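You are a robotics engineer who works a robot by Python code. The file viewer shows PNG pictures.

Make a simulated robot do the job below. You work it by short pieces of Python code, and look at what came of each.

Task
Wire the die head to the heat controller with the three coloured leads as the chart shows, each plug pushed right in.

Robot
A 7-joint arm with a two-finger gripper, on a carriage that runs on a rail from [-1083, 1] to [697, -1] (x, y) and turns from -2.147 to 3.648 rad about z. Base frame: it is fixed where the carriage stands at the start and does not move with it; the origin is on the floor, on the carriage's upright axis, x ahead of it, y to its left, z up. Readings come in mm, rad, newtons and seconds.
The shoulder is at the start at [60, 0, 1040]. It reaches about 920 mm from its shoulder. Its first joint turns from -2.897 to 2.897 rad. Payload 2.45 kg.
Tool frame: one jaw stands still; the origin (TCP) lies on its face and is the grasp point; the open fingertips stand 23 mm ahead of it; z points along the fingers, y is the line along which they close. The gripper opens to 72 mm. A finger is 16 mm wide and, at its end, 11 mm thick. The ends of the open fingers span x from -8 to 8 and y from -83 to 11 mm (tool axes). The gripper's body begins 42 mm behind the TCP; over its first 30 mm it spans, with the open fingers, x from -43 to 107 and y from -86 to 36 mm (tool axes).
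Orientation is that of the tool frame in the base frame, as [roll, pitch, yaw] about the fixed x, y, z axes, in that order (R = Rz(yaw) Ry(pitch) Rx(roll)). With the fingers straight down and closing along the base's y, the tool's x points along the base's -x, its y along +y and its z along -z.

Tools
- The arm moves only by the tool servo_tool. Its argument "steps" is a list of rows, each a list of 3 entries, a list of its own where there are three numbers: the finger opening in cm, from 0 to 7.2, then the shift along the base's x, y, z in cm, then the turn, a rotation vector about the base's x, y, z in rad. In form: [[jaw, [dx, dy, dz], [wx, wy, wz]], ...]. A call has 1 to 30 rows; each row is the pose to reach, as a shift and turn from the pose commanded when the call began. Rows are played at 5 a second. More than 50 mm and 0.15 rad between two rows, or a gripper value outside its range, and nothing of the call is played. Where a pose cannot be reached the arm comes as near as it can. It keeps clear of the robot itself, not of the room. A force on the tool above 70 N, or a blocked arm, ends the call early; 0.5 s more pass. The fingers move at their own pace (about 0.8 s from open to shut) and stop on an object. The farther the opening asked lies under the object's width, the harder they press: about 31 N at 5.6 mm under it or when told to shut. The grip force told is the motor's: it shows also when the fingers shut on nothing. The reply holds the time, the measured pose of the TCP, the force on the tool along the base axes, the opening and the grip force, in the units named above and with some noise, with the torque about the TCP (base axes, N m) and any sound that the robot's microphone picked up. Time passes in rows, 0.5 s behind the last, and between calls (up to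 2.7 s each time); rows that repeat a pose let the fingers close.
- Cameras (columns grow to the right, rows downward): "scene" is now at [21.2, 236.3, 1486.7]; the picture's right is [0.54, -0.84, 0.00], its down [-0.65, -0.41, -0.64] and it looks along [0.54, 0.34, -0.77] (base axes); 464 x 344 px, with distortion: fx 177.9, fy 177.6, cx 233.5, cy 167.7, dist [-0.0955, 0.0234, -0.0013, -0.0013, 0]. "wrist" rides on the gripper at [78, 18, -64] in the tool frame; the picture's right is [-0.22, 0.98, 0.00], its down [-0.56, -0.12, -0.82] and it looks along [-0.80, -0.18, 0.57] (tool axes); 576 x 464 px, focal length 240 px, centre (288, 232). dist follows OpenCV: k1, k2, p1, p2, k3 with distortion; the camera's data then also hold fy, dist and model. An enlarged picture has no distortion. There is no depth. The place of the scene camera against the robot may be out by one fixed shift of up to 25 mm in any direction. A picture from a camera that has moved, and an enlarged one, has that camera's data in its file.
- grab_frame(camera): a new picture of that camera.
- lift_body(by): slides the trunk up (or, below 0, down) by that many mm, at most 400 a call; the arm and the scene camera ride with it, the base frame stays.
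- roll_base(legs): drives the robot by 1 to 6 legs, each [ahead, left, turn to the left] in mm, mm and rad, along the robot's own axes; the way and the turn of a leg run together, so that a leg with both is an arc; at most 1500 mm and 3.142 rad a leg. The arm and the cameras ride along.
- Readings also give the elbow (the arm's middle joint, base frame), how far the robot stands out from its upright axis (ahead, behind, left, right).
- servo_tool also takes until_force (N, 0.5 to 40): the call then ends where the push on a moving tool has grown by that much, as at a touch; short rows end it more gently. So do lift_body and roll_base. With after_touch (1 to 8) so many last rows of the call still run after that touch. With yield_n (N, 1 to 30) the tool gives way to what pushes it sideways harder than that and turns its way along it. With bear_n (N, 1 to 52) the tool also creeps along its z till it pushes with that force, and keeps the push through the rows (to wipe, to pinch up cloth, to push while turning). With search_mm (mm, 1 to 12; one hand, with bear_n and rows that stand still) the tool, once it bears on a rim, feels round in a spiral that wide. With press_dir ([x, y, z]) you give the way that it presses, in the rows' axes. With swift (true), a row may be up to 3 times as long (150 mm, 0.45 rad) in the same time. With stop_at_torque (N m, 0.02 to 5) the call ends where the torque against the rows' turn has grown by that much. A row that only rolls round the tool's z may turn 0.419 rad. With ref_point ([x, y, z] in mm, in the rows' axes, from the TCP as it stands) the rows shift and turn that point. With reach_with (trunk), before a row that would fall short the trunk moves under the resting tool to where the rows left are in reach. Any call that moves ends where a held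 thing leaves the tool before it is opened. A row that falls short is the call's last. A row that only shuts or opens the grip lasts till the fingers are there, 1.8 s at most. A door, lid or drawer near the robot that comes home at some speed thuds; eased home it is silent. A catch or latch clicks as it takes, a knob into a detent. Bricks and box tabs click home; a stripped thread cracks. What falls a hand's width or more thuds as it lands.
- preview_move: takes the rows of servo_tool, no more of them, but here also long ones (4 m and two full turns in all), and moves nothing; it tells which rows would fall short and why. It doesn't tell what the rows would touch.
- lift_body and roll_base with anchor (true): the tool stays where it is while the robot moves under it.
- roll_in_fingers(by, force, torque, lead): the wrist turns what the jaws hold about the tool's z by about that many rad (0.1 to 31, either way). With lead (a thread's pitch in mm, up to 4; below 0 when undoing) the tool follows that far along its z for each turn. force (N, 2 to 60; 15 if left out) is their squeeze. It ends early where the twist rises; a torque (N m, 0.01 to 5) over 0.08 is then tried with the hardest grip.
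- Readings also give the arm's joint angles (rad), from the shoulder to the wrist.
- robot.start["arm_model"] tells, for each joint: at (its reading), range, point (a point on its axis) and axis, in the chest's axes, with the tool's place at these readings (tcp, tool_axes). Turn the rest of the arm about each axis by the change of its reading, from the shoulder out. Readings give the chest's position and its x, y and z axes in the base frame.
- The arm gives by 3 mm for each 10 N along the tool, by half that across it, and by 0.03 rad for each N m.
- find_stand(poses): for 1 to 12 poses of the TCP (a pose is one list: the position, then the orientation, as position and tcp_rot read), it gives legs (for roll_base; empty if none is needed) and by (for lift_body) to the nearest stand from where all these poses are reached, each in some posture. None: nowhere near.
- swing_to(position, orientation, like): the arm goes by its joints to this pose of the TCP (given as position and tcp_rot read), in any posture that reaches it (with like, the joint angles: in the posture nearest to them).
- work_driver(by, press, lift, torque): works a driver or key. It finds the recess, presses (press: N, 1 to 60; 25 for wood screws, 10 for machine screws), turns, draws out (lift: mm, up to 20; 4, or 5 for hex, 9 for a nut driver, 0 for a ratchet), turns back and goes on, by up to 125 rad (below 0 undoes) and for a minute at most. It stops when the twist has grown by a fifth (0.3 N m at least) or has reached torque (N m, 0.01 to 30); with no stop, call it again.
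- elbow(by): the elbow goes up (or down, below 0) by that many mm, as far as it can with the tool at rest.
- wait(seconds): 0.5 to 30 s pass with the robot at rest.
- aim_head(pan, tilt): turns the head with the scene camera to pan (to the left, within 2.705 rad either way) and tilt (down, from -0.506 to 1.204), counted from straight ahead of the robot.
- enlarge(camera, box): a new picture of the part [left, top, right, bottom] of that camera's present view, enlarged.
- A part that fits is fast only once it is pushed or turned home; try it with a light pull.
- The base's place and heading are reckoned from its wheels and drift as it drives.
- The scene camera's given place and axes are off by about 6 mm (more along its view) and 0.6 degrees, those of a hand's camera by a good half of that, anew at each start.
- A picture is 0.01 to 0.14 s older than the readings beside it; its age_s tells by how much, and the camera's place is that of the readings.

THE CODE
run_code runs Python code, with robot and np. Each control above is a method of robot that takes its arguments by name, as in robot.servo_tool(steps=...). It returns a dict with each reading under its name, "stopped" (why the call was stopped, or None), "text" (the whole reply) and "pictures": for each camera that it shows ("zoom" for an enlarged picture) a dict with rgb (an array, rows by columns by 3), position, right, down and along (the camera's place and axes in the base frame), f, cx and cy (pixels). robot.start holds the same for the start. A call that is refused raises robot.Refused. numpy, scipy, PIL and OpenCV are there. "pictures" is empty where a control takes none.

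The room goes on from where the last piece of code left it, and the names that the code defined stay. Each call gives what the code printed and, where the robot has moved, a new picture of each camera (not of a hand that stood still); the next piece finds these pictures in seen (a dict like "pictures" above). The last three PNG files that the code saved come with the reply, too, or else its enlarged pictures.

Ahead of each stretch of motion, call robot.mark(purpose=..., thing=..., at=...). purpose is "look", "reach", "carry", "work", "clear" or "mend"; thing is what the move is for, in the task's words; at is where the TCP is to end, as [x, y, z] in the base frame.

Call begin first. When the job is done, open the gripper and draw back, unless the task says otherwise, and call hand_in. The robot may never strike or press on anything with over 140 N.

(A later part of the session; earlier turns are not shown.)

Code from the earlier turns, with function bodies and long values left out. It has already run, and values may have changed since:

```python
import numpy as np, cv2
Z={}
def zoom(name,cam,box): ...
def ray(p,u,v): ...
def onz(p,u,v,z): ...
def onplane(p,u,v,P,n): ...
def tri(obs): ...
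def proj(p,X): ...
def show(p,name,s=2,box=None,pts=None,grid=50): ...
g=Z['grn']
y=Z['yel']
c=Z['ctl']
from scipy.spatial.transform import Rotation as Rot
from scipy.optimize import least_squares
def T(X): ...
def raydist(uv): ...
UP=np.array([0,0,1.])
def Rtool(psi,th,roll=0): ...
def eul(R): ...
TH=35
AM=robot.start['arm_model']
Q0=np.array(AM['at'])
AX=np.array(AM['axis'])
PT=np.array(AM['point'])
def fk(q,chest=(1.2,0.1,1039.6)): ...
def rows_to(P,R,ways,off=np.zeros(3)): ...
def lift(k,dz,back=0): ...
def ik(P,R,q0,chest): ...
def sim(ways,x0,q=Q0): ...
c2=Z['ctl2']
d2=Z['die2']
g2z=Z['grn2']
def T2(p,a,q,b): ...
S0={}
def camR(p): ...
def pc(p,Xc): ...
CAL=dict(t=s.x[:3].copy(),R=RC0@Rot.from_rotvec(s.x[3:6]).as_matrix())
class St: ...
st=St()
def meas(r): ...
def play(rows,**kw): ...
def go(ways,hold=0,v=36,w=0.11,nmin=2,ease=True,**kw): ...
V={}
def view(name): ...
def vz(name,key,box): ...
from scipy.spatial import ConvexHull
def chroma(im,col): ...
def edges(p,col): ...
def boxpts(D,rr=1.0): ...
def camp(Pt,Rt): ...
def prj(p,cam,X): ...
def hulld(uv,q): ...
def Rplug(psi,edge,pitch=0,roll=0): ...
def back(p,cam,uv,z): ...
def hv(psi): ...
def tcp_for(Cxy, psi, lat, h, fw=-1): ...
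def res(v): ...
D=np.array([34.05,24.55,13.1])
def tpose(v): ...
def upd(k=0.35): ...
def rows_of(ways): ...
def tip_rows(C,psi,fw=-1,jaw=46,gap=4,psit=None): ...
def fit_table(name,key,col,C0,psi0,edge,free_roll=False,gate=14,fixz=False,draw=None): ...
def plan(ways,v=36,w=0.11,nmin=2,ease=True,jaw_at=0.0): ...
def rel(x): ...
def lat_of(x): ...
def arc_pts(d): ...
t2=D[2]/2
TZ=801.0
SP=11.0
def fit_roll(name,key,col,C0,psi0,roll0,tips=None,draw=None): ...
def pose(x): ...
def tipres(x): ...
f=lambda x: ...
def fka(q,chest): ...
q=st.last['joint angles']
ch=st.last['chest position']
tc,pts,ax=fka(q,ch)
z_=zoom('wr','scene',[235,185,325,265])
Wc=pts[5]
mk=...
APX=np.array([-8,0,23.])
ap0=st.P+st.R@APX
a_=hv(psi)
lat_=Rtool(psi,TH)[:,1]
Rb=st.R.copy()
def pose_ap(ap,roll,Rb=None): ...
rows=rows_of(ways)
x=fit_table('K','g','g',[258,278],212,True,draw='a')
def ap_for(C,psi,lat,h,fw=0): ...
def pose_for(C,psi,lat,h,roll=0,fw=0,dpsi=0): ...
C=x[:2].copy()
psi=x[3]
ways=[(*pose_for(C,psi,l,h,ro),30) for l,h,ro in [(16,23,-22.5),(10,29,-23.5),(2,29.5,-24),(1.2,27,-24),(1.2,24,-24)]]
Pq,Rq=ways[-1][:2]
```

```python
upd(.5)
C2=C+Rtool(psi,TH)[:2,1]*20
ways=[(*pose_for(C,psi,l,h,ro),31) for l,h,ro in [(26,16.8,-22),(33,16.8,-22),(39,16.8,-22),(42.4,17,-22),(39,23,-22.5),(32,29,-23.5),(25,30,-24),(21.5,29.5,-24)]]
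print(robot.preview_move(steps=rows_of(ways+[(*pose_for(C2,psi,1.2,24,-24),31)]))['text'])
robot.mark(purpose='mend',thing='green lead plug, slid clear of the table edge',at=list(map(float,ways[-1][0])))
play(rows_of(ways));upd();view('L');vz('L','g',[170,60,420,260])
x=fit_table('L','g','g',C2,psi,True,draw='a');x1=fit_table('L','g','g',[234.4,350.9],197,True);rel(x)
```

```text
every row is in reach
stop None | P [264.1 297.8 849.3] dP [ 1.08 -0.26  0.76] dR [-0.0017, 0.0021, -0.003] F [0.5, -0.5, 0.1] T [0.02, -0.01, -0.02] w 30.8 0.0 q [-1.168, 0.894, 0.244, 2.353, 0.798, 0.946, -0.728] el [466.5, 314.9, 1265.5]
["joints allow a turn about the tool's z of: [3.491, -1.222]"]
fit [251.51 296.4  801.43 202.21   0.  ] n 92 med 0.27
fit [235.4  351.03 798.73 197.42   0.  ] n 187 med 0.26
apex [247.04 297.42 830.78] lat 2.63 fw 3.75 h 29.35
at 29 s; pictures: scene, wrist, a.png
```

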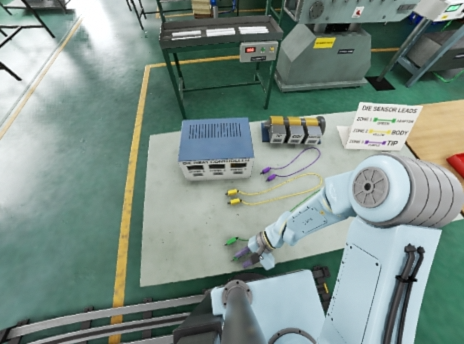

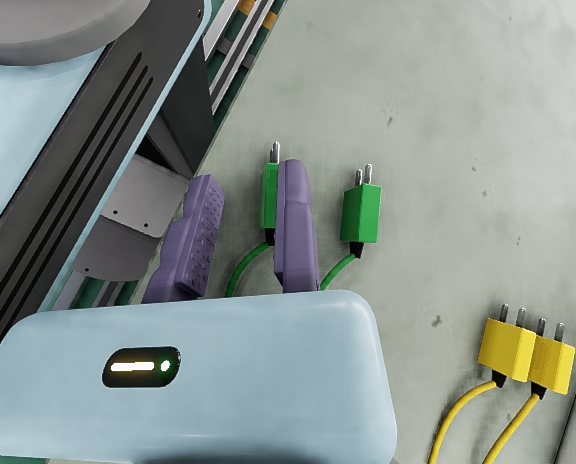

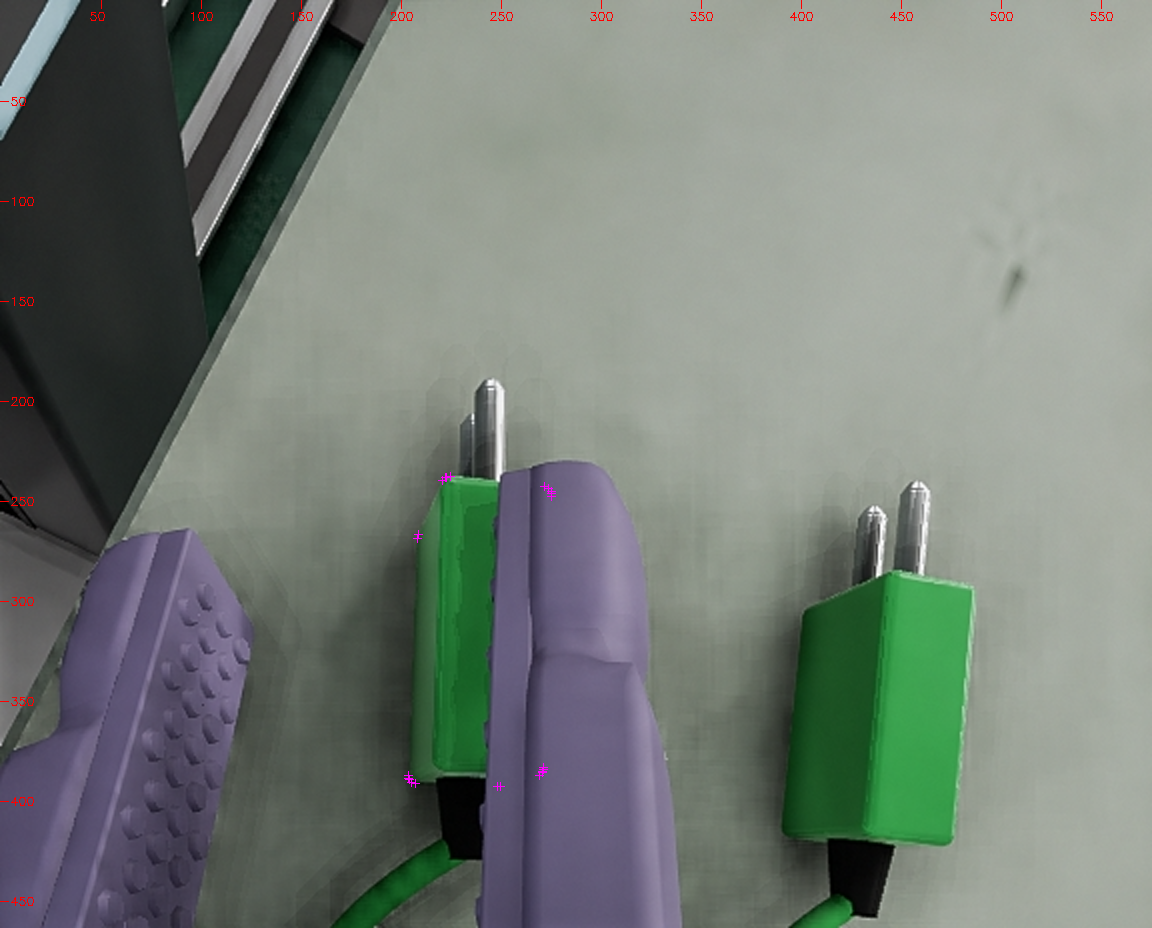

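```python
ROLL=-24
def catch(C,psi,h0=28,lat0=1.3,dpsi=0,jaw=31):
    hs=list(np.arange(h0,21.9,-1.3))
    ways=[(*pose_for(C,psi,lat0,h,ROLL,0,dpsi),jaw) for h in hs];hl=hs[-1]
    for dl,dh,j in [(3.8,-.7,jaw),(8.3,-.9,jaw),(12.1,-2.2,jaw),(14.6,-4.6,jaw),(16,-7.3,jaw),(16,-7.3,jaw),(16,-7.3,25),(16,-7.3,25)]:
        ways.append((*pose_for(C,psi,lat0+dl,hl+dh,ROLL,0,dpsi),j))
    return ways
C=x[:2].copy();psi=x[3]
ways=[(*pose_for(C,psi,1.5,29,ROLL,2,4.5),31)]+catch(C,psi)
print(robot.preview_move(steps=rows_of(ways))['text'])
robot.mark(purpose='work',thing='green lead plug, rolled flat so its pins match the socket',at=list(map(float,ways[-1][0])))
play(rows_of(ways),until_force=2.0,after_touch=8);view('M');show(vz('M','g',[170,60,420,260]),'a')
zoom('sg','scene',[215,228,275,273]);show(Z['sg'],'b')
```

```text
every row is in reach
stop None | P [264.1 303.7 842.5] dP [ 2.9  -6.67  7.96] dR [0.0058, 0.0184, 0.0031] F [-2.1, 3.2, 29.7] T [0.12, 0.54, -0.07] w 25.0 0.1 q [-1.098, 0.93, 0.278, 2.395, 0.998, 0.899, -0.834] el [490.4, 315.0, 1252.9]
["joints allow a turn about the tool's z of: [4.189, -1.047]", 'a touch in row 8; it went on from row 9']
at 32 s; pictures: scene, wrist, a.png, b.png
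```

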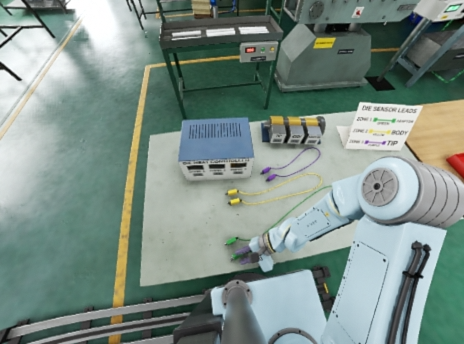

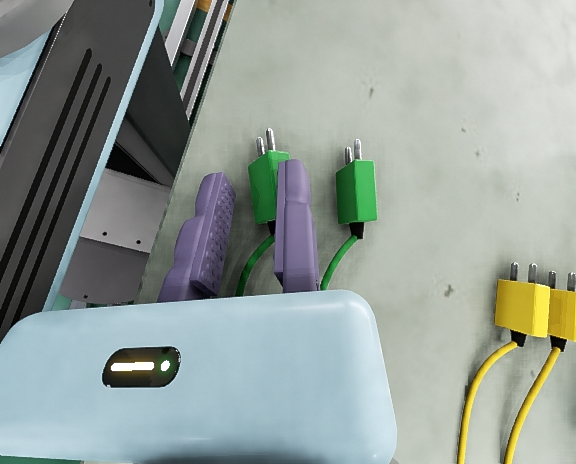

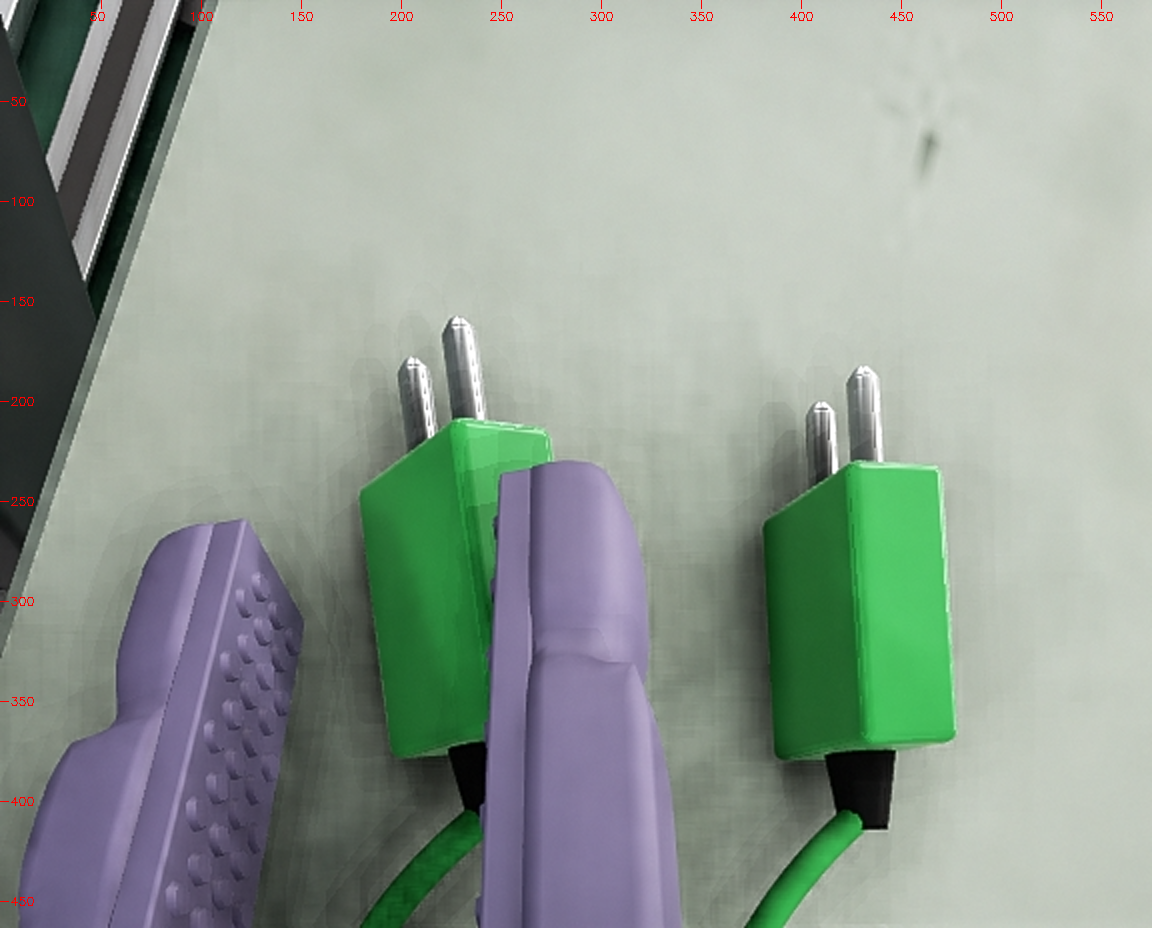

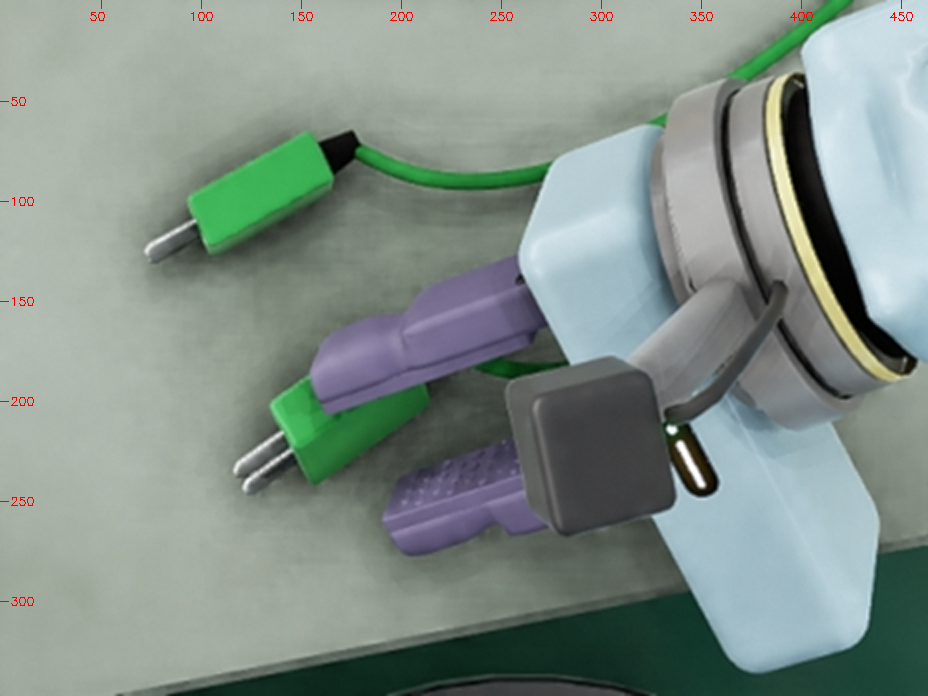

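```python
Pm,Rm=meas(st.last);V['M']['Pc']=Pm;V['M']['Rc']=Rm
v=V['M'];p=v['z']['g'];q=edges(p,'g');cam=camp(*tpose(v));B=boxpts(D)
def fit_tilt(name,key,col,tips,x0,sel):
    v=V[name];p=v['z'][key];q=edges(p,col);cam=camp(*tpose(v));q2=q[sel(q)]
    def tipres(x):
        c_,Rr=pose(x);X=np.array([[D[0]/2+14.3,-SP/2,0],[D[0]/2+14.3,SP/2,0]])@Rr.T+c_
        return (prj(p,cam,X)-np.array(tips)/2).ravel()
    f=lambda x: np.r_[hulld(prj(p,cam,B@pose(x)[1].T+pose(x)[0]),q2),(x[2]-TZ),tipres(x)*3]
    s=least_squares(f,x0,loss='soft_l1');c_,Rr=pose(s.x);ap=v['Pc']+v['Rc']@APX
    print(s.x,round(s.cost,1),'apex in plug',Rr.T@(ap-c_),tipres(s.x),'h',round(ap[2]-s.x[2],2),'centre in tool',v['Rc'].T@(c_-v['Pc']));return s.x
xm=fit_tilt('M','g','g',[(414,358),(458,317)],[250,300,801,202,25],lambda q:(q[:,0]<290)&(q[:,1]<385))
x1=fit_table('M','g','g',[234.4,350.9],197,True)
print(Rm.T@np.array(st.last['wrist_force']))
```

```text
[248.76 300.92 801.75 202.34  20.24] 27.6 apex in plug [-0.72 10.67  1.37] [-0.34  1.99 -0.09  2.43] h 23.03 centre in tool [-13.07  -8.51  27.26]
fit [234.34 351.24 799.77 197.64   0.  ] n 197 med 0.24
[ 21.47  15.82 -13.61]
at 32 s; pictures: none, as the robot has not moved
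```

```python
def unload():
    Pm,Rm=meas(st.last);F=Rm.T@np.array(st.last['wrist_force'])
    return Pm-Rm@(F*[.15,.15,.3]),Rot.from_rotvec(-.03*np.array(st.last['torque'])).as_matrix()@Rm
Pu,Ru=unload();print(Pu,st.P,Rot.from_matrix(Ru@st.R.T).as_rotvec());st.P=Pu
ways=[(*pose_for(C,psi,t2+l,h,ROLL),j) for l,h,j in [(4,22.3,31),(6.5,22.6,31),(9,20.6,31),(10.6,18.2,31),(11,17.4,31),(11,17.4,23),(11,17.4,23)]]
rows=rows_of(ways);print(np.array([r_[1] for r_ in rows])*10)
robot.mark(purpose='work',thing='green lead plug, rolled flat so its pins match the socket',at=list(map(float,ways[-1][0])))
play(rows);view('N');show(vz('N','g',[170,60,420,260]),'a')
zoom('sg','scene',[215,228,275,273]);show(Z['sg'],'b')
```

```text
[262.67 303.03 837.01] [261.2  310.37 834.54] [0.   0.   0.01]
[[ 1.08  1.09  4.33]
 [ 0.14  3.41  4.63]
 [-0.81  5.72  2.63]
 [-1.41  7.2   0.23]
 [-1.56  7.57 -0.57]
 [-1.56  7.57 -0.57]
 [-1.56  7.57 -0.57]]
stop None | P [263.5 310.2 833.7] dP [ 2.4  -0.4  -2.74] dR [0.003, -0.0019, 0.0024] F [0.0, -0.1, 0.6] T [-0.01, -0.01, 0.01] w 26.7 18.6 q [-1.115, 0.942, 0.274, 2.374, 1.009, 0.881, -0.819] el [487.3, 320.4, 1247.0]
['mean force: [0.04, 0.03, -0.23]', "joints allow a turn about the tool's z of: [4.189, -1.047]"]
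at 35 s; pictures: scene, wrist, a.png, b.png
```

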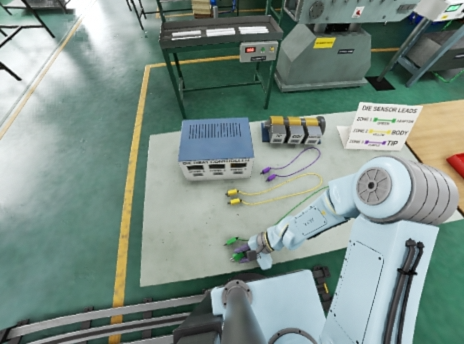

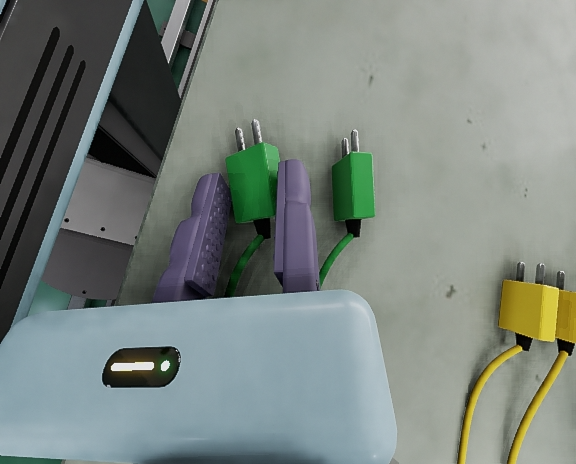

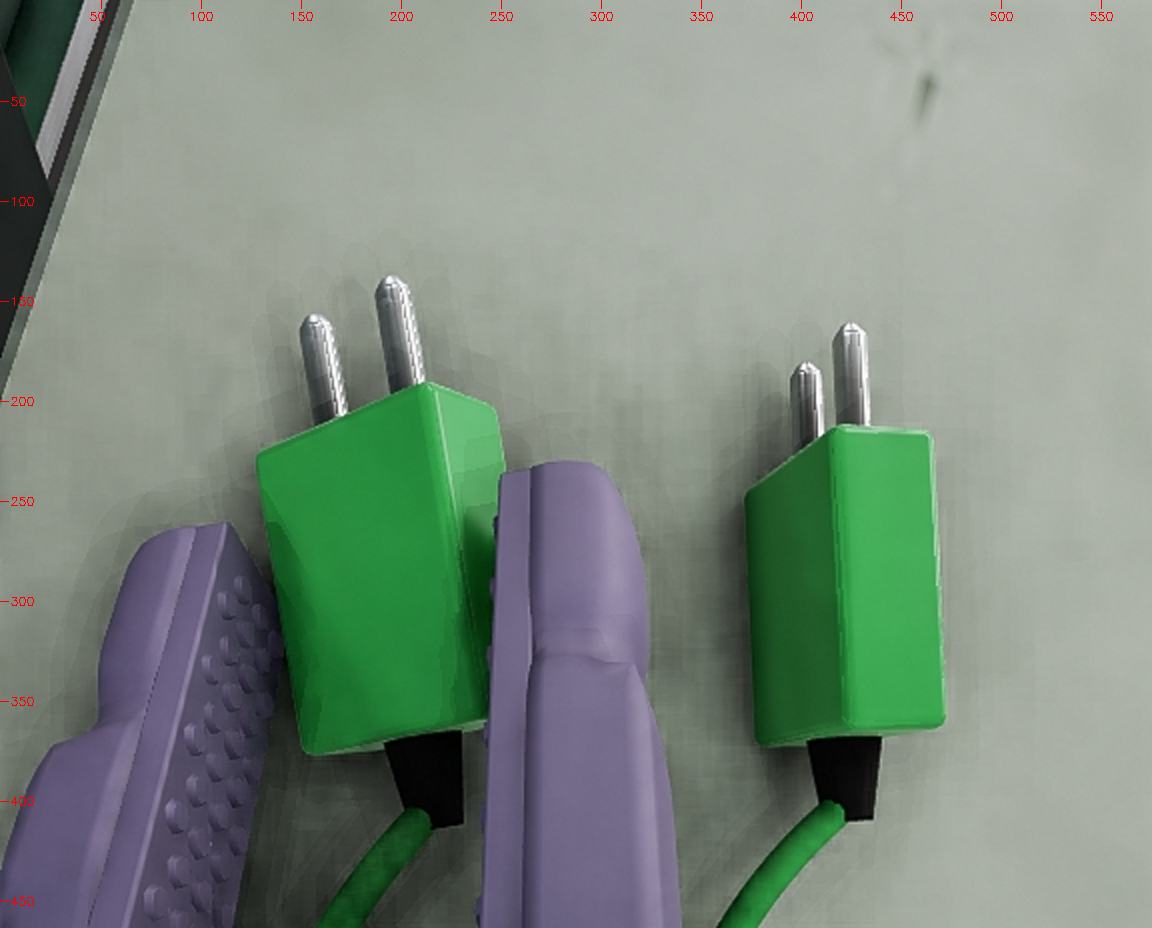

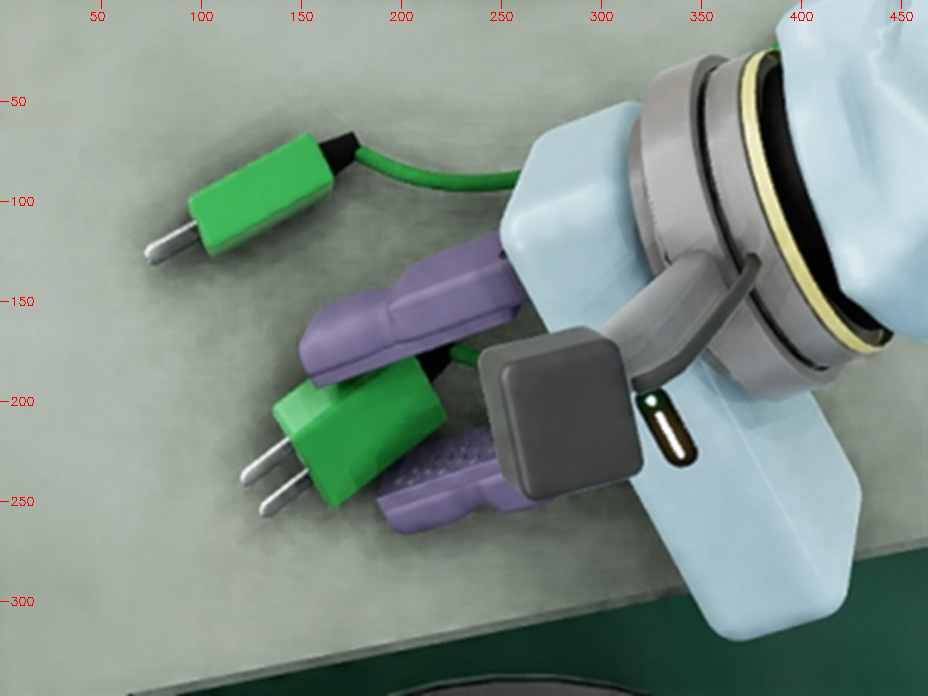

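```python
upd(.85);V['N']['Pc']=st.P.copy();V['N']['Rc']=st.R.copy()
xm=fit_tilt('N','g','g',[(315,315),(391,277)],[250,300,801,202,55],lambda q:(q[:,0]<270)&(q[:,1]<385))
x1=fit_table('N','g','g',[234.4,350.9],197,True)
c_,Rr=pose(xm)
for nm,q_ in [('far corner',(0,12.27,6.55)),('bottom-near',(0,-12.27,-6.55)),('pivot',(0,-12.27,6.55))]:
    X=c_+Rr@np.array(q_);print(nm,'h',round(X[2]-xm[2],1),'tool',st.R.T@(X-st.P))
print('moving apex h',(st.P+st.R@np.array([-8,-26.7,23]))[2]-xm[2])
```

```text
[250.77 298.67 801.86 204.59  45.31] 41.9 apex in plug [-2.2  10.91  8.89] [-0.03  1.26  0.17  1.67] h 14.19 centre in tool [ -3.35 -13.41  21.76]
fit [234.97 351.04 798.94 197.68   0.  ] n 209 med 0.24
far corner h 16.8 tool [-4.54  0.37 23.22]
bottom-near h 8.9 tool [ -2.16 -27.19  20.29]
pivot h -0.4 tool [-11.98 -22.59  27.64]
moving apex h 3.2906372121952927
at 35 s; pictures: none, as the robot has not moved
```

```python
TZ=801.3
ap0=st.P+st.R@APX;a_=hv(psi);lat_=Rtool(psi,TH)[:,1];Rb=st.R.copy();h0=ap0[2]-TZ;print(h0)
ways=[]
for s_ in (.1,.25,.42,.6,.77,.9,1,1):
    ways.append((*pose_ap(ap0+lat_*7*np.sin(s_*np.pi/2)+UP*(0.0-h0)*s_,24*s_,Rb),23))
robot.mark(purpose='work',thing='green lead plug, rolled flat so its pins match the socket',at=list(map(float,ways[-1][0])))
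play(rows_of(ways));view('O');show(vz('O','g',[170,60,420,260]),'a')
zoom('sg','scene',[215,228,275,273]);show(Z['sg'],'b')
```

```text
14.751578910131911
stop None | P [257.6 324.1 823. ] dP [ 0.14 -0.08  1.93] dR [0.0012, -0.0022, 0.0032] F [0.0, 0.6, 3.8] T [0.04, -0.04, -0.01] w 24.3 9.1 q [-1.351, 0.935, 0.106, 2.217, 0.717, 1.028, -0.227] el [417.2, 345.4, 1248.8]
["joints allow a turn about the tool's z of: [2.269, -4.712]"]
at 37 s; pictures: scene, wrist, a.png, b.png
```

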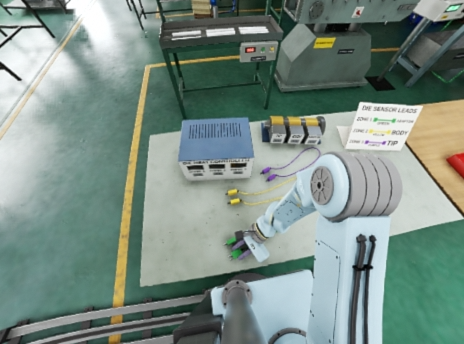

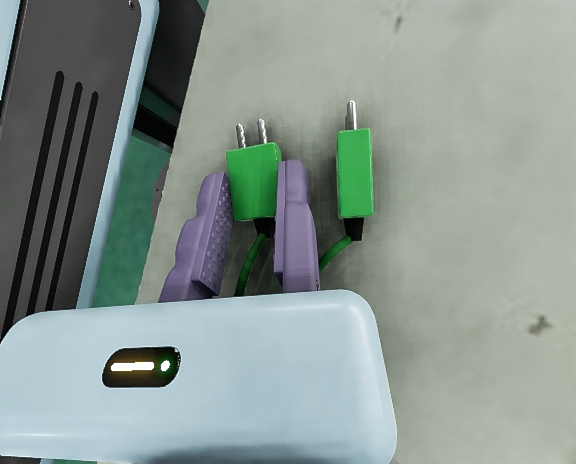

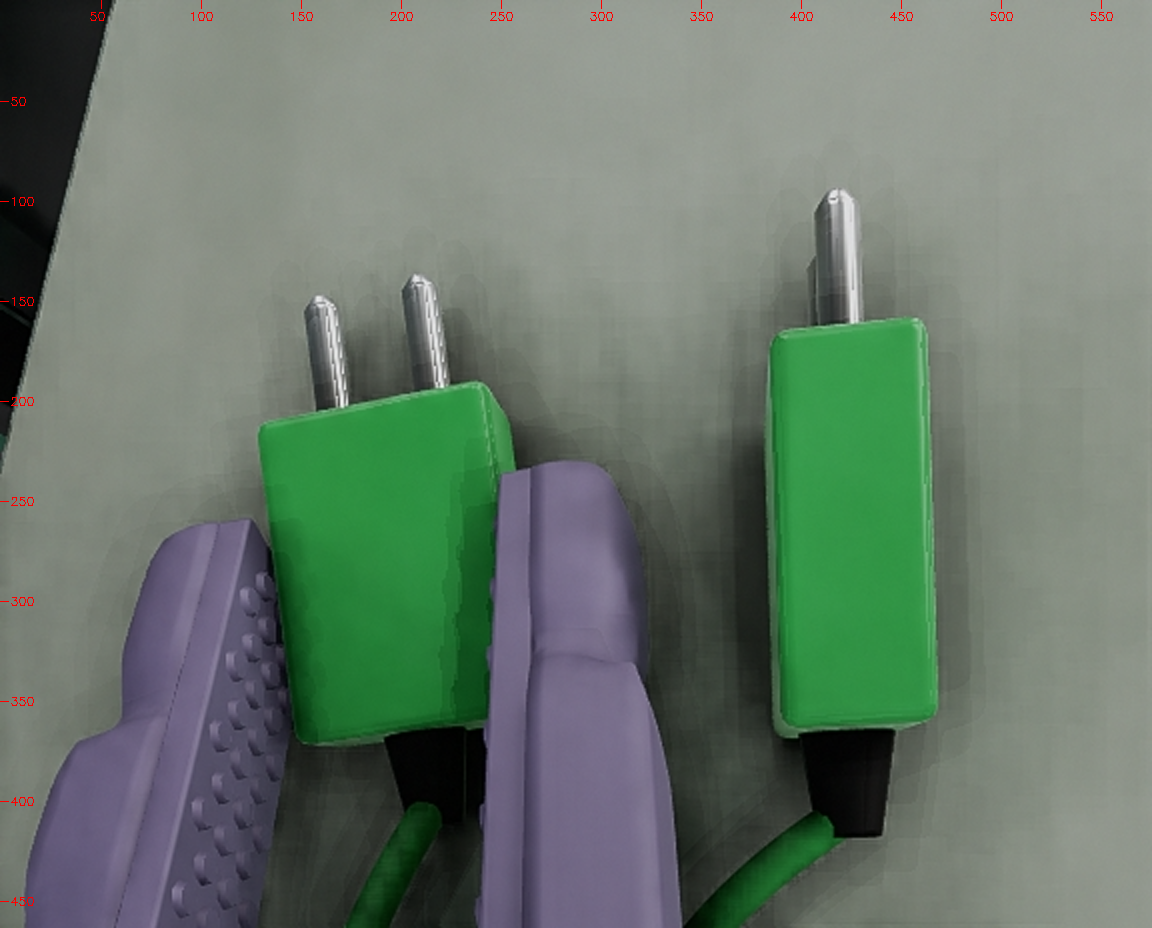

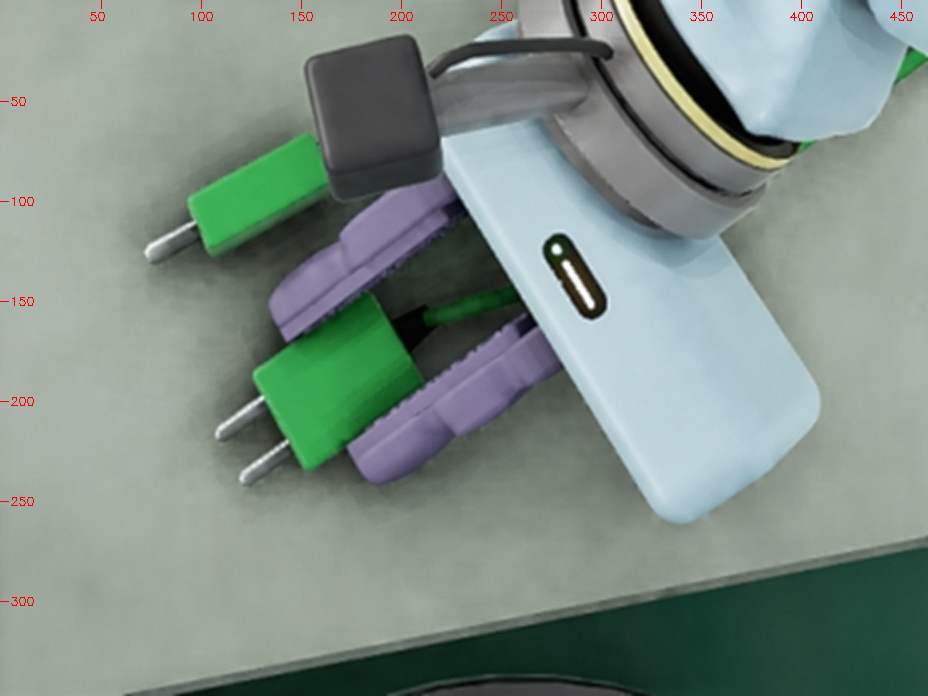

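```python
known=[(np.r_[234.7,351,825.6]+hv(197)*17,[(g,(350,404)),(g2z,(369,300))]),(np.r_[234.7,351,825.6]-hv(197)*17,[(g,(380,260)),(g2z,(532,205))]),
 (np.r_[270,536.3,825.6]+hv(184.3)*17,[(y,(342,540)),(c2,(560,600))]),(np.r_[270,536.3,825.6]-hv(184.3)*17,[(y,(390,466)),(c2,(655,582))]),
 (np.r_[273.2,496,825.6]+hv(184.3)*17,[(y,(442,592))])]
obs={'z1a':[(c,(335,538)),(c2,(197,405))],'z1b':[(c,(358,517)),(c2,(229,403))],'z2a':[(c,(497,391)),(c2,(428,393))],'z2b':[(c,(518,373)),(c2,(460,391))],'z3a':[(c,(643,259)),(c2,(657,381))],'z3b':[(c,(662,243)),(c2,(688,379))],
'ta':[(Z['die'],(400,479)),(d2,(225,459))],'tb':[(Z['die'],(418,467)),(d2,(255,460))],'ba':[(Z['die'],(529,395)),(d2,(443,464))],'bb':[(Z['die'],(546,384)),(d2,(473,465))],'aa':[(Z['die'],(648,316)),(d2,(661,469))],'ab':[(Z['die'],(664,306)),(d2,(691,470))]}
names=list(obs)
def pj(p,X,v):
    k=0 if p['position'][0]<100 else 1
    Rc=camR(p)@Rot.from_rotvec(v[3:6]).as_matrix();o=p['position']+v[:3]+(v[6:9] if k else 0)
    return pc(p,Rc.T@(X-o))
def res(v):
    o=[]
    for X,ob in known:
        for p,uv in ob: o+=list((pj(p,X,v)-np.array(uv)/2)/1.5)
    for i,n_ in enumerate(names):
        for p,uv in obs[n_]: o+=list(pj(p,np.r_[v[10+2*i:12+2*i],v[9]],v)-np.array(uv)/2)
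    return np.r_[o,v[:3]/12,v[3:6]/.008,v[6:9]/3]
s=least_squares(res,np.r_[np.zeros(9),850,np.concatenate([S0[n_][0][:2] for n_ in names])]);print(s.x[:10],np.abs(s.fun).max())
SK={}
for k,(a1,b1) in dict(z1=('z1a','z1b'),z2=('z2a','z2b'),z3=('z3a','z3b'),tip=('ta','tb'),body=('ba','bb'),ad=('aa','ab')).items():
    i,j=names.index(a1),names.index(b1);SK[k]=np.r_[(s.x[10+2*i:12+2*i]+s.x[10+2*j:12+2*j])/2,s.x[9]];print(k,SK[k])
for a1,b1 in (('z1','z3'),('tip','ad')): e=SK[b1]-SK[a1];print(np.linalg.norm(e),np.degrees(np.arctan2(e[1],e[0]))+90)
```

```text
[-11.05   2.53  19.83  -0.     0.    -0.    -1.42  -0.37   0.74 857.71] 1.6523010417443842
z1 [142.74 616.22 857.71]
z2 [223.   607.6  857.71]
z3 [303.28 598.96 857.71]
tip [509.34 732.23 857.71]
body [588.75 716.46 857.71]
ad [668.23 700.94 857.71]
161.46654637613491 83.86186237274724
161.94272060884785 78.85790073688145
at 37 s; pictures: none, as the robot has not moved
```

```python
PSI=dict(z1=83.9,z2=83.9,z3=83.9,tip=78.9,body=78.9,ad=78.9)
Pu,Ru=unload();st.P=0.5*(st.P+Pu)
Rt=Rtool(0,TH);HG=APX+Rt.T@np.array([2.5,0,6.0])+[0,-12.1,0]     # plug middle in the tool frame, first guess
def hover(k,gap,dz=0,hg=None):
    R_=Rtool(PSI[k],TH);return SK[k]-hv(PSI[k])*(D[0]/2+14.3+gap)+UP*dz-R_@(HG if hg is None else hg),R_
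Ph,Rh=hover('ad',30)
ways=[(st.P+UP*25,st.R,10,14),([300,365,905],Rtool(183,TH),10),([440,480,935],Rtool(128,TH),10),([600,585,905],Rtool(88,TH),10),(Ph,Rh,10,22)]
rows=[[1.0,[0,0,0],[0,0,0]]]+plan(ways,v=38,w=.125);print(len(rows),Ph,robot.preview_move(steps=rows[:30])['text'])
```

```text
27 [665.07 621.99 871.45] every row is in reach
at 37 s; pictures: scene, wrist
```

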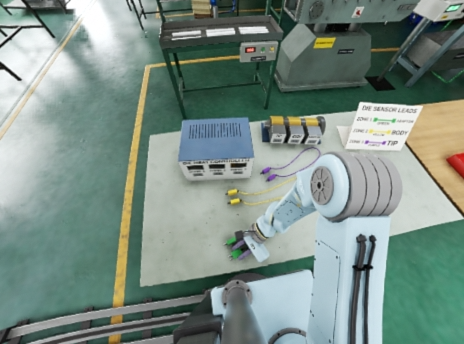

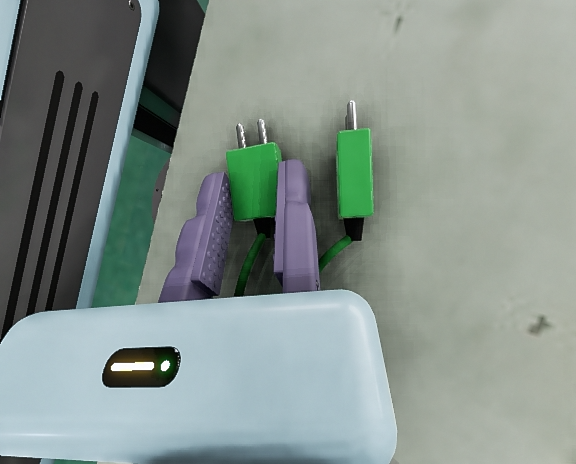

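```python
robot.mark(purpose='carry',thing='green lead plug to ADAPTOR',at=list(map(float,Ph)))
play(rows);upd(.5);view('P');show(vz('P','g',[190,20,360,240]),'a')
```

```text
stop None | P [664.7 621.9 870.2] dP [-0.37 -0.09 -1.25] dR [-0.001, 0.0047, 0.0012] F [0.1, 0.8, -0.1] T [-0.01, 0.02, -0.01] w 23.8 29.7 q [-1.199, 1.002, -0.276, 1.618, 2.194, 0.696, 0.503] el [485.2, 335.1, 1225.9]
["joints allow a turn about the tool's z of: [3.491, -4.538]"]
at 43 s; pictures: scene, wrist, a.png
```

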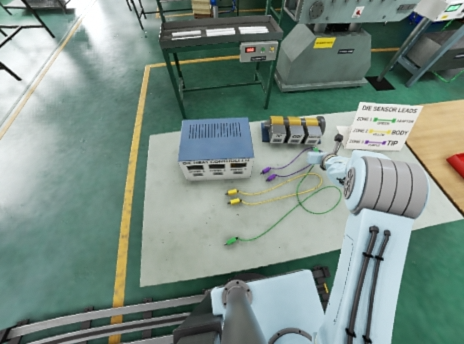

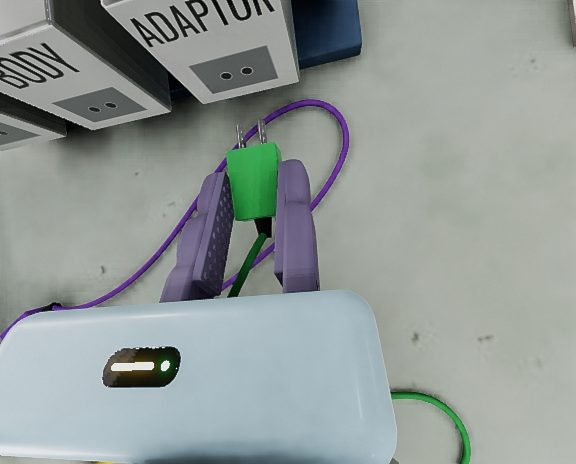

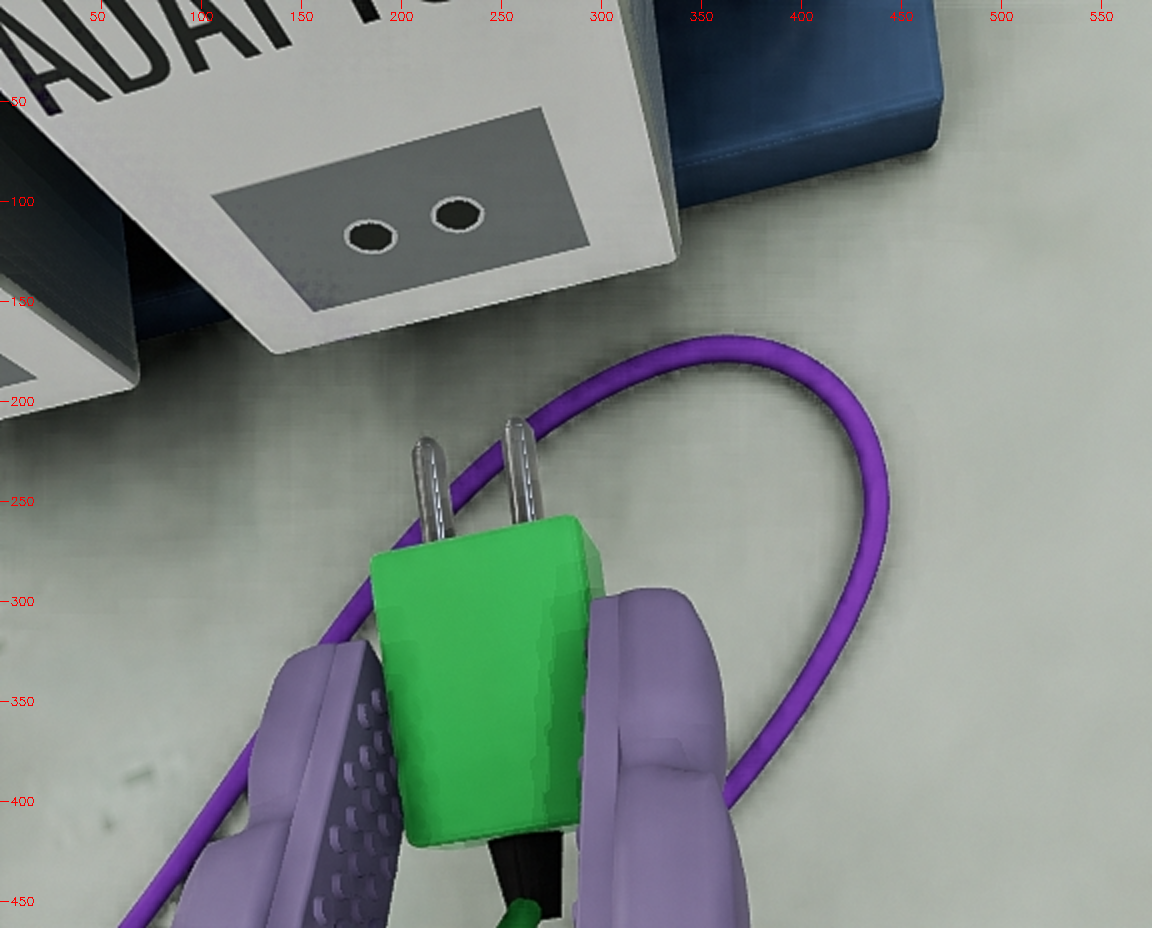

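```python
show(vz('P','s',[185,35,285,115]),'a');show(vz('P','p',[205,112,300,230]),'b');show(vz('P','n',[0,70,150,160]),'c')
```

```text
at 43 s; pictures: a.png, b.png, c.png
```

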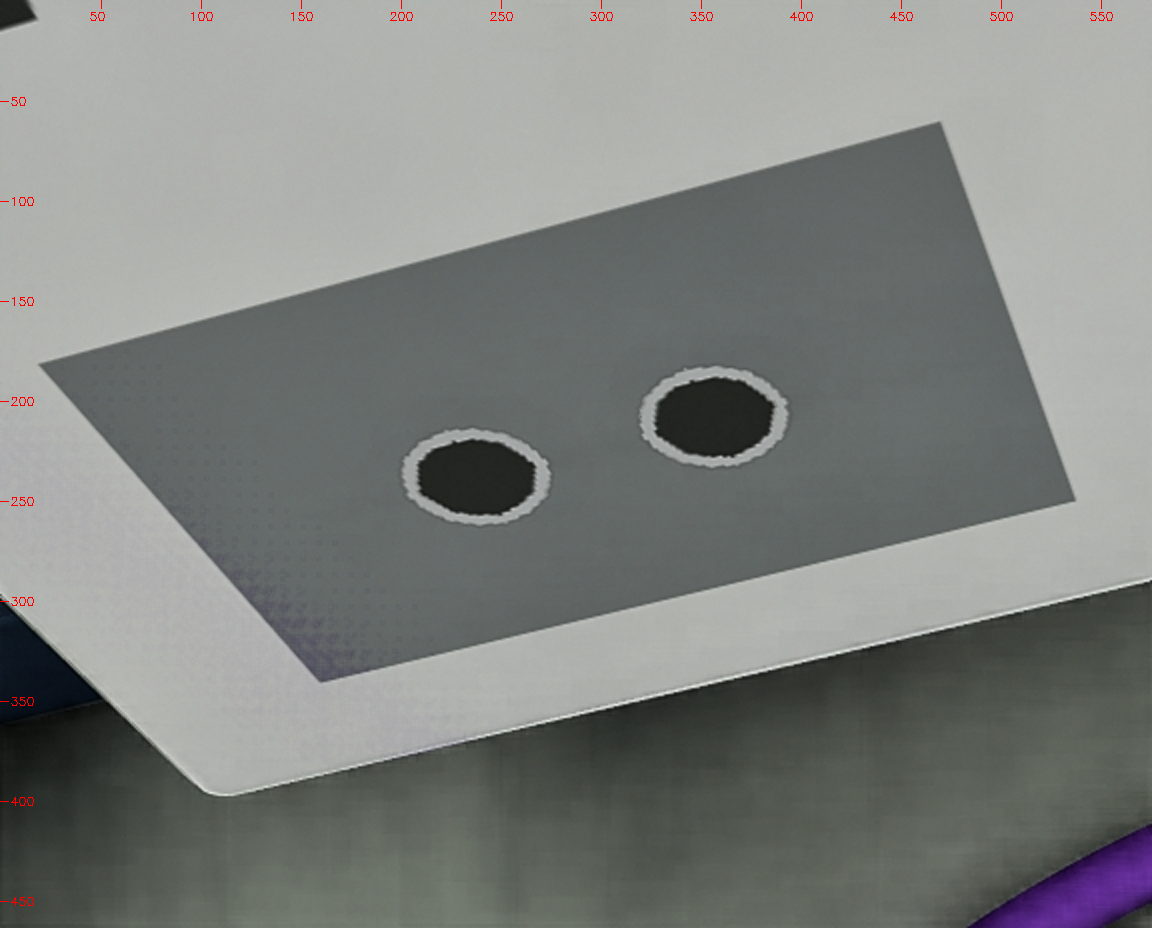

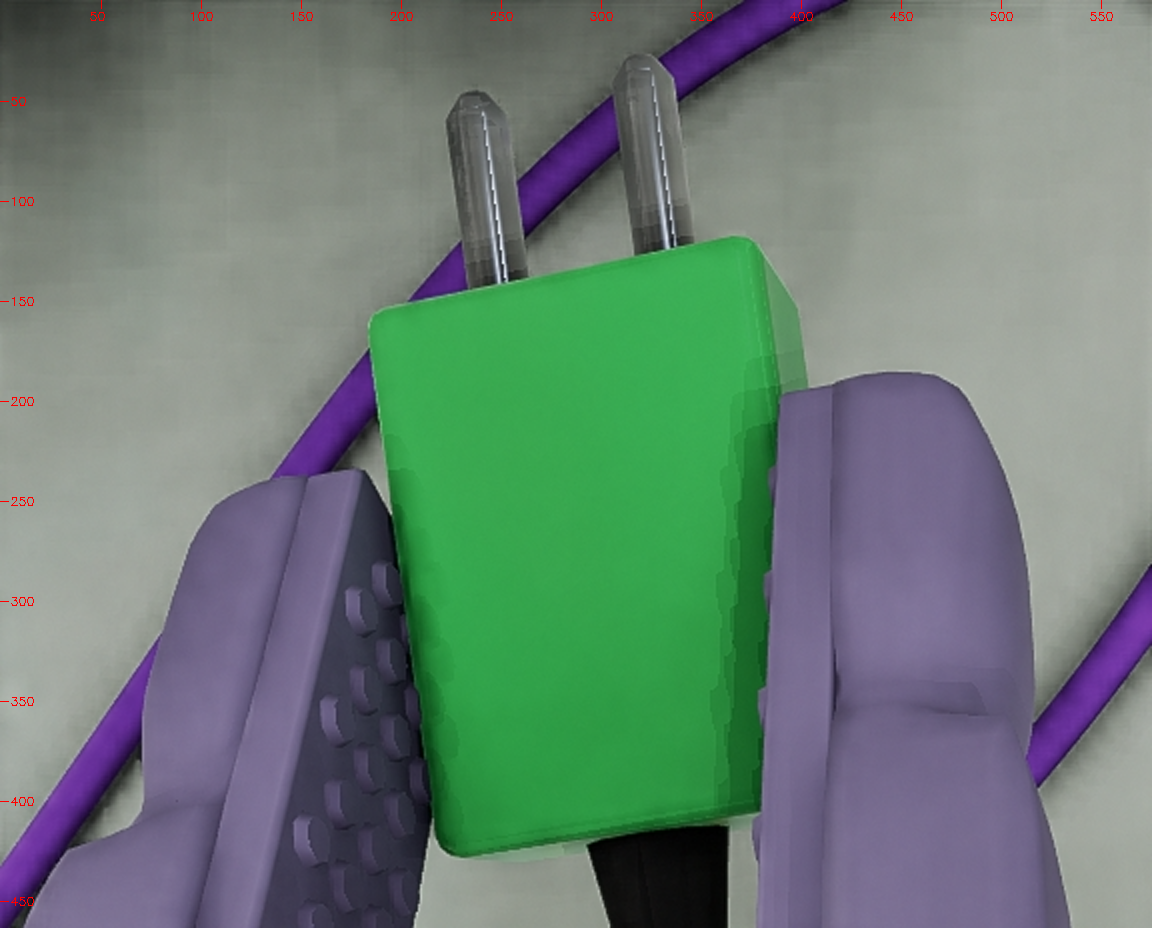

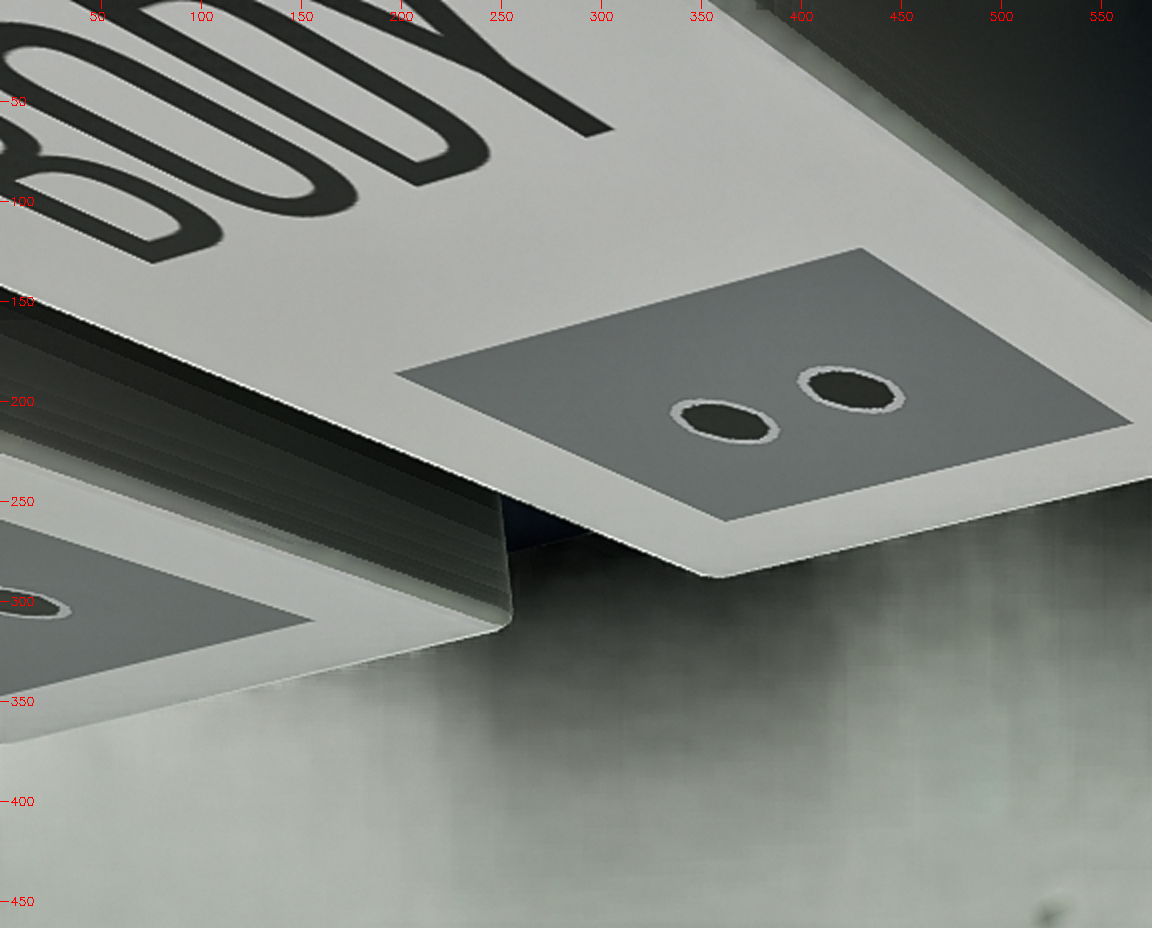

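```python
camT=(CAL['t'],CAL['R']);RG=Rtool(0,TH).T      # plug axes (along, left, up) in the tool frame
PL=14.3
def fit_hand(name,key,col,tips,bases=None,sel=None,draw=None,freeSP=False):
    p=V[name]['z'][key];q=edges(p,col);B=boxpts(D)
    if sel: q=q[sel(q)]
    Rf=lambda x: RG@Rot.from_rotvec(np.radians(x[3:6])).as_matrix()
    def tr(x):
        X=np.array([[D[0]/2+x[6],x[7]/2,0],[D[0]/2+x[6],-x[7]/2,0]])@Rf(x).T+x[:3]
        o=list((prj(p,camT,X)-(np.array(tips)+.5)/2).ravel()*3)
        if bases is not None:
            for k,sg in enumerate((1,-1)):
                u=prj(p,camT,np.array([[D[0]/2,sg*x[7]/2,0],[D[0]/2+10,sg*x[7]/2,0]])@Rf(x).T+x[:3]);t_=u[1]-u[0];t_/=np.linalg.norm(t_);e=(np.array(bases[k])+.5)/2-u[0];o.append((t_[0]*e[1]-t_[1]*e[0])*3)
        return np.array(o)
    x=np.r_[HG,0,0,0,PL,SP]
    for gt,fs in ((30,8),(8,1.5),(3,.7)):
        qq=q[np.abs(hulld(prj(p,camT,B@Rf(x).T+x[:3]),q))<gt]
        s=least_squares(lambda x:np.r_[hulld(prj(p,camT,B@Rf(x).T+x[:3]),qq)*.5,tr(x),x[3]/1.5,x[4]/1.,x[5]/1.,(x[6]-PL)/(1 if freeSP else .1),(x[7]-SP)/(1 if freeSP else .02)],x,loss='soft_l1',f_scale=fs);x=s.x
    print('hand',x,'n',len(qq),'med %.2f'%np.median(np.abs(s.fun[:len(qq)]*2)),tr(x)/3)
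    if draw:
        uv=prj(p,camT,B@Rf(x).T+x[:3]);show(p,draw,pts=np.r_[uv[ConvexHull(uv).vertices],qq[::6]]-.5)
    return x[:3],Rf(x),x
hg,Rg,xh=fit_hand('P','p','g',[(472,97),(638,60)],[(497,283),(663,250)],sel=lambda q:q[:,1]<425,draw='a',freeSP=True);print(HG)
def fit_sock(name,obs,k,free=False,prior=.012):
    v=V[name];Pt,Rt_=tpose(v);Rs0=Rt_.T@Rplug(PSI[k],False);t0=Rt_.T@(SK[k]-Pt)
    def model(x,i,f):
        w_,h_,pitch=x[6:9];l={'TL':(w_/2,h_/2),'TR':(-w_/2,h_/2),'BR':(-w_/2,-h_/2),'BL':(w_/2,-h_/2),'a':(SP/2,0),'b':(-SP/2,0)}[f]
        return Rs0@Rot.from_rotvec(x[3:6]).as_matrix()@np.array([0,l[0]-i*pitch,l[1]])+x[:3]
    def res(x):
        o=[]
        for key,i,f,uv in obs: o+=list((prj(v['z'][key],camT,model(x,i,f))[0]-(np.array(uv)+.5)/2)/.4)
        return np.r_[o,x[3:5]/prior,x[5]/.02,(x[6:9]-PLATE[k])/(2 if free else .01)]
    s=least_squares(res,np.r_[t0,0,0,0,PLATE[k]]);x=s.x;Rs=Rs0@Rot.from_rotvec(x[3:6]).as_matrix()
    print('sock tool',x[:3],'rot deg',np.degrees(x[3:6]),x[6:],'world',Pt+Rt_@x[:3],'maxres %.1f'%np.abs(s.fun).max(),'sd',np.sqrt(np.diag(np.linalg.inv(s.jac.T@s.jac)))[:3])
    return x[:3],Rs,x
PLATE={k:np.array([39,25,81.]) for k in SK}
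ob=[('s',0,'TL',(38,365)),('s',0,'TR',(941,121)),('s',0,'BR',(1076,500)),('s',0,'BL',(321,682)),('s',0,'a',(476,477)),('s',0,'b',(714,416)),
('n',-1,'TL',(394,373)),('n',-1,'TR',(861,248)),('n',-1,'BR',(1134,423)),('n',-1,'BL',(725,521)),('n',-1,'a',(724,421)),('n',-1,'b',(851,389)),('n',-2,'BR',(316,621))]
ts,Rs,xs=fit_sock('P',ob,'ad',free=True)
def offs(hg,Rg,ts,Rs):
    tip=hg+Rg@np.array([D[0]/2+PL,0,0]);print('tip in socket frame (in, left, up)',Rs.T@(tip-ts),'rot deg',np.degrees(Rot.from_matrix(Rs.T@Rg).as_rotvec()))
offs(hg,Rg,ts,Rs)
```

```text
hand [ -2.79 -12.42  22.07  -3.98  -4.72  -1.04  13.42  11.26] n 240 med 0.53 [ 0.25  0.23  0.32 -0.5  -0.06  0.06]
[ -1.65 -12.1   21.61]
sock tool [ 31.33 -15.77  66.61] rot deg [-0.1  -0.54 -0.34] [37.95 23.41 79.94] world [663.26 696.15 858.23] maxres 8.8 sd [0.18 0.15 0.54]
tip in socket frame (in, left, up) [-24.81  -4.     0.44] rot deg [-3.68 -4.11 -0.64]
at 43 s; pictures: a.png
```

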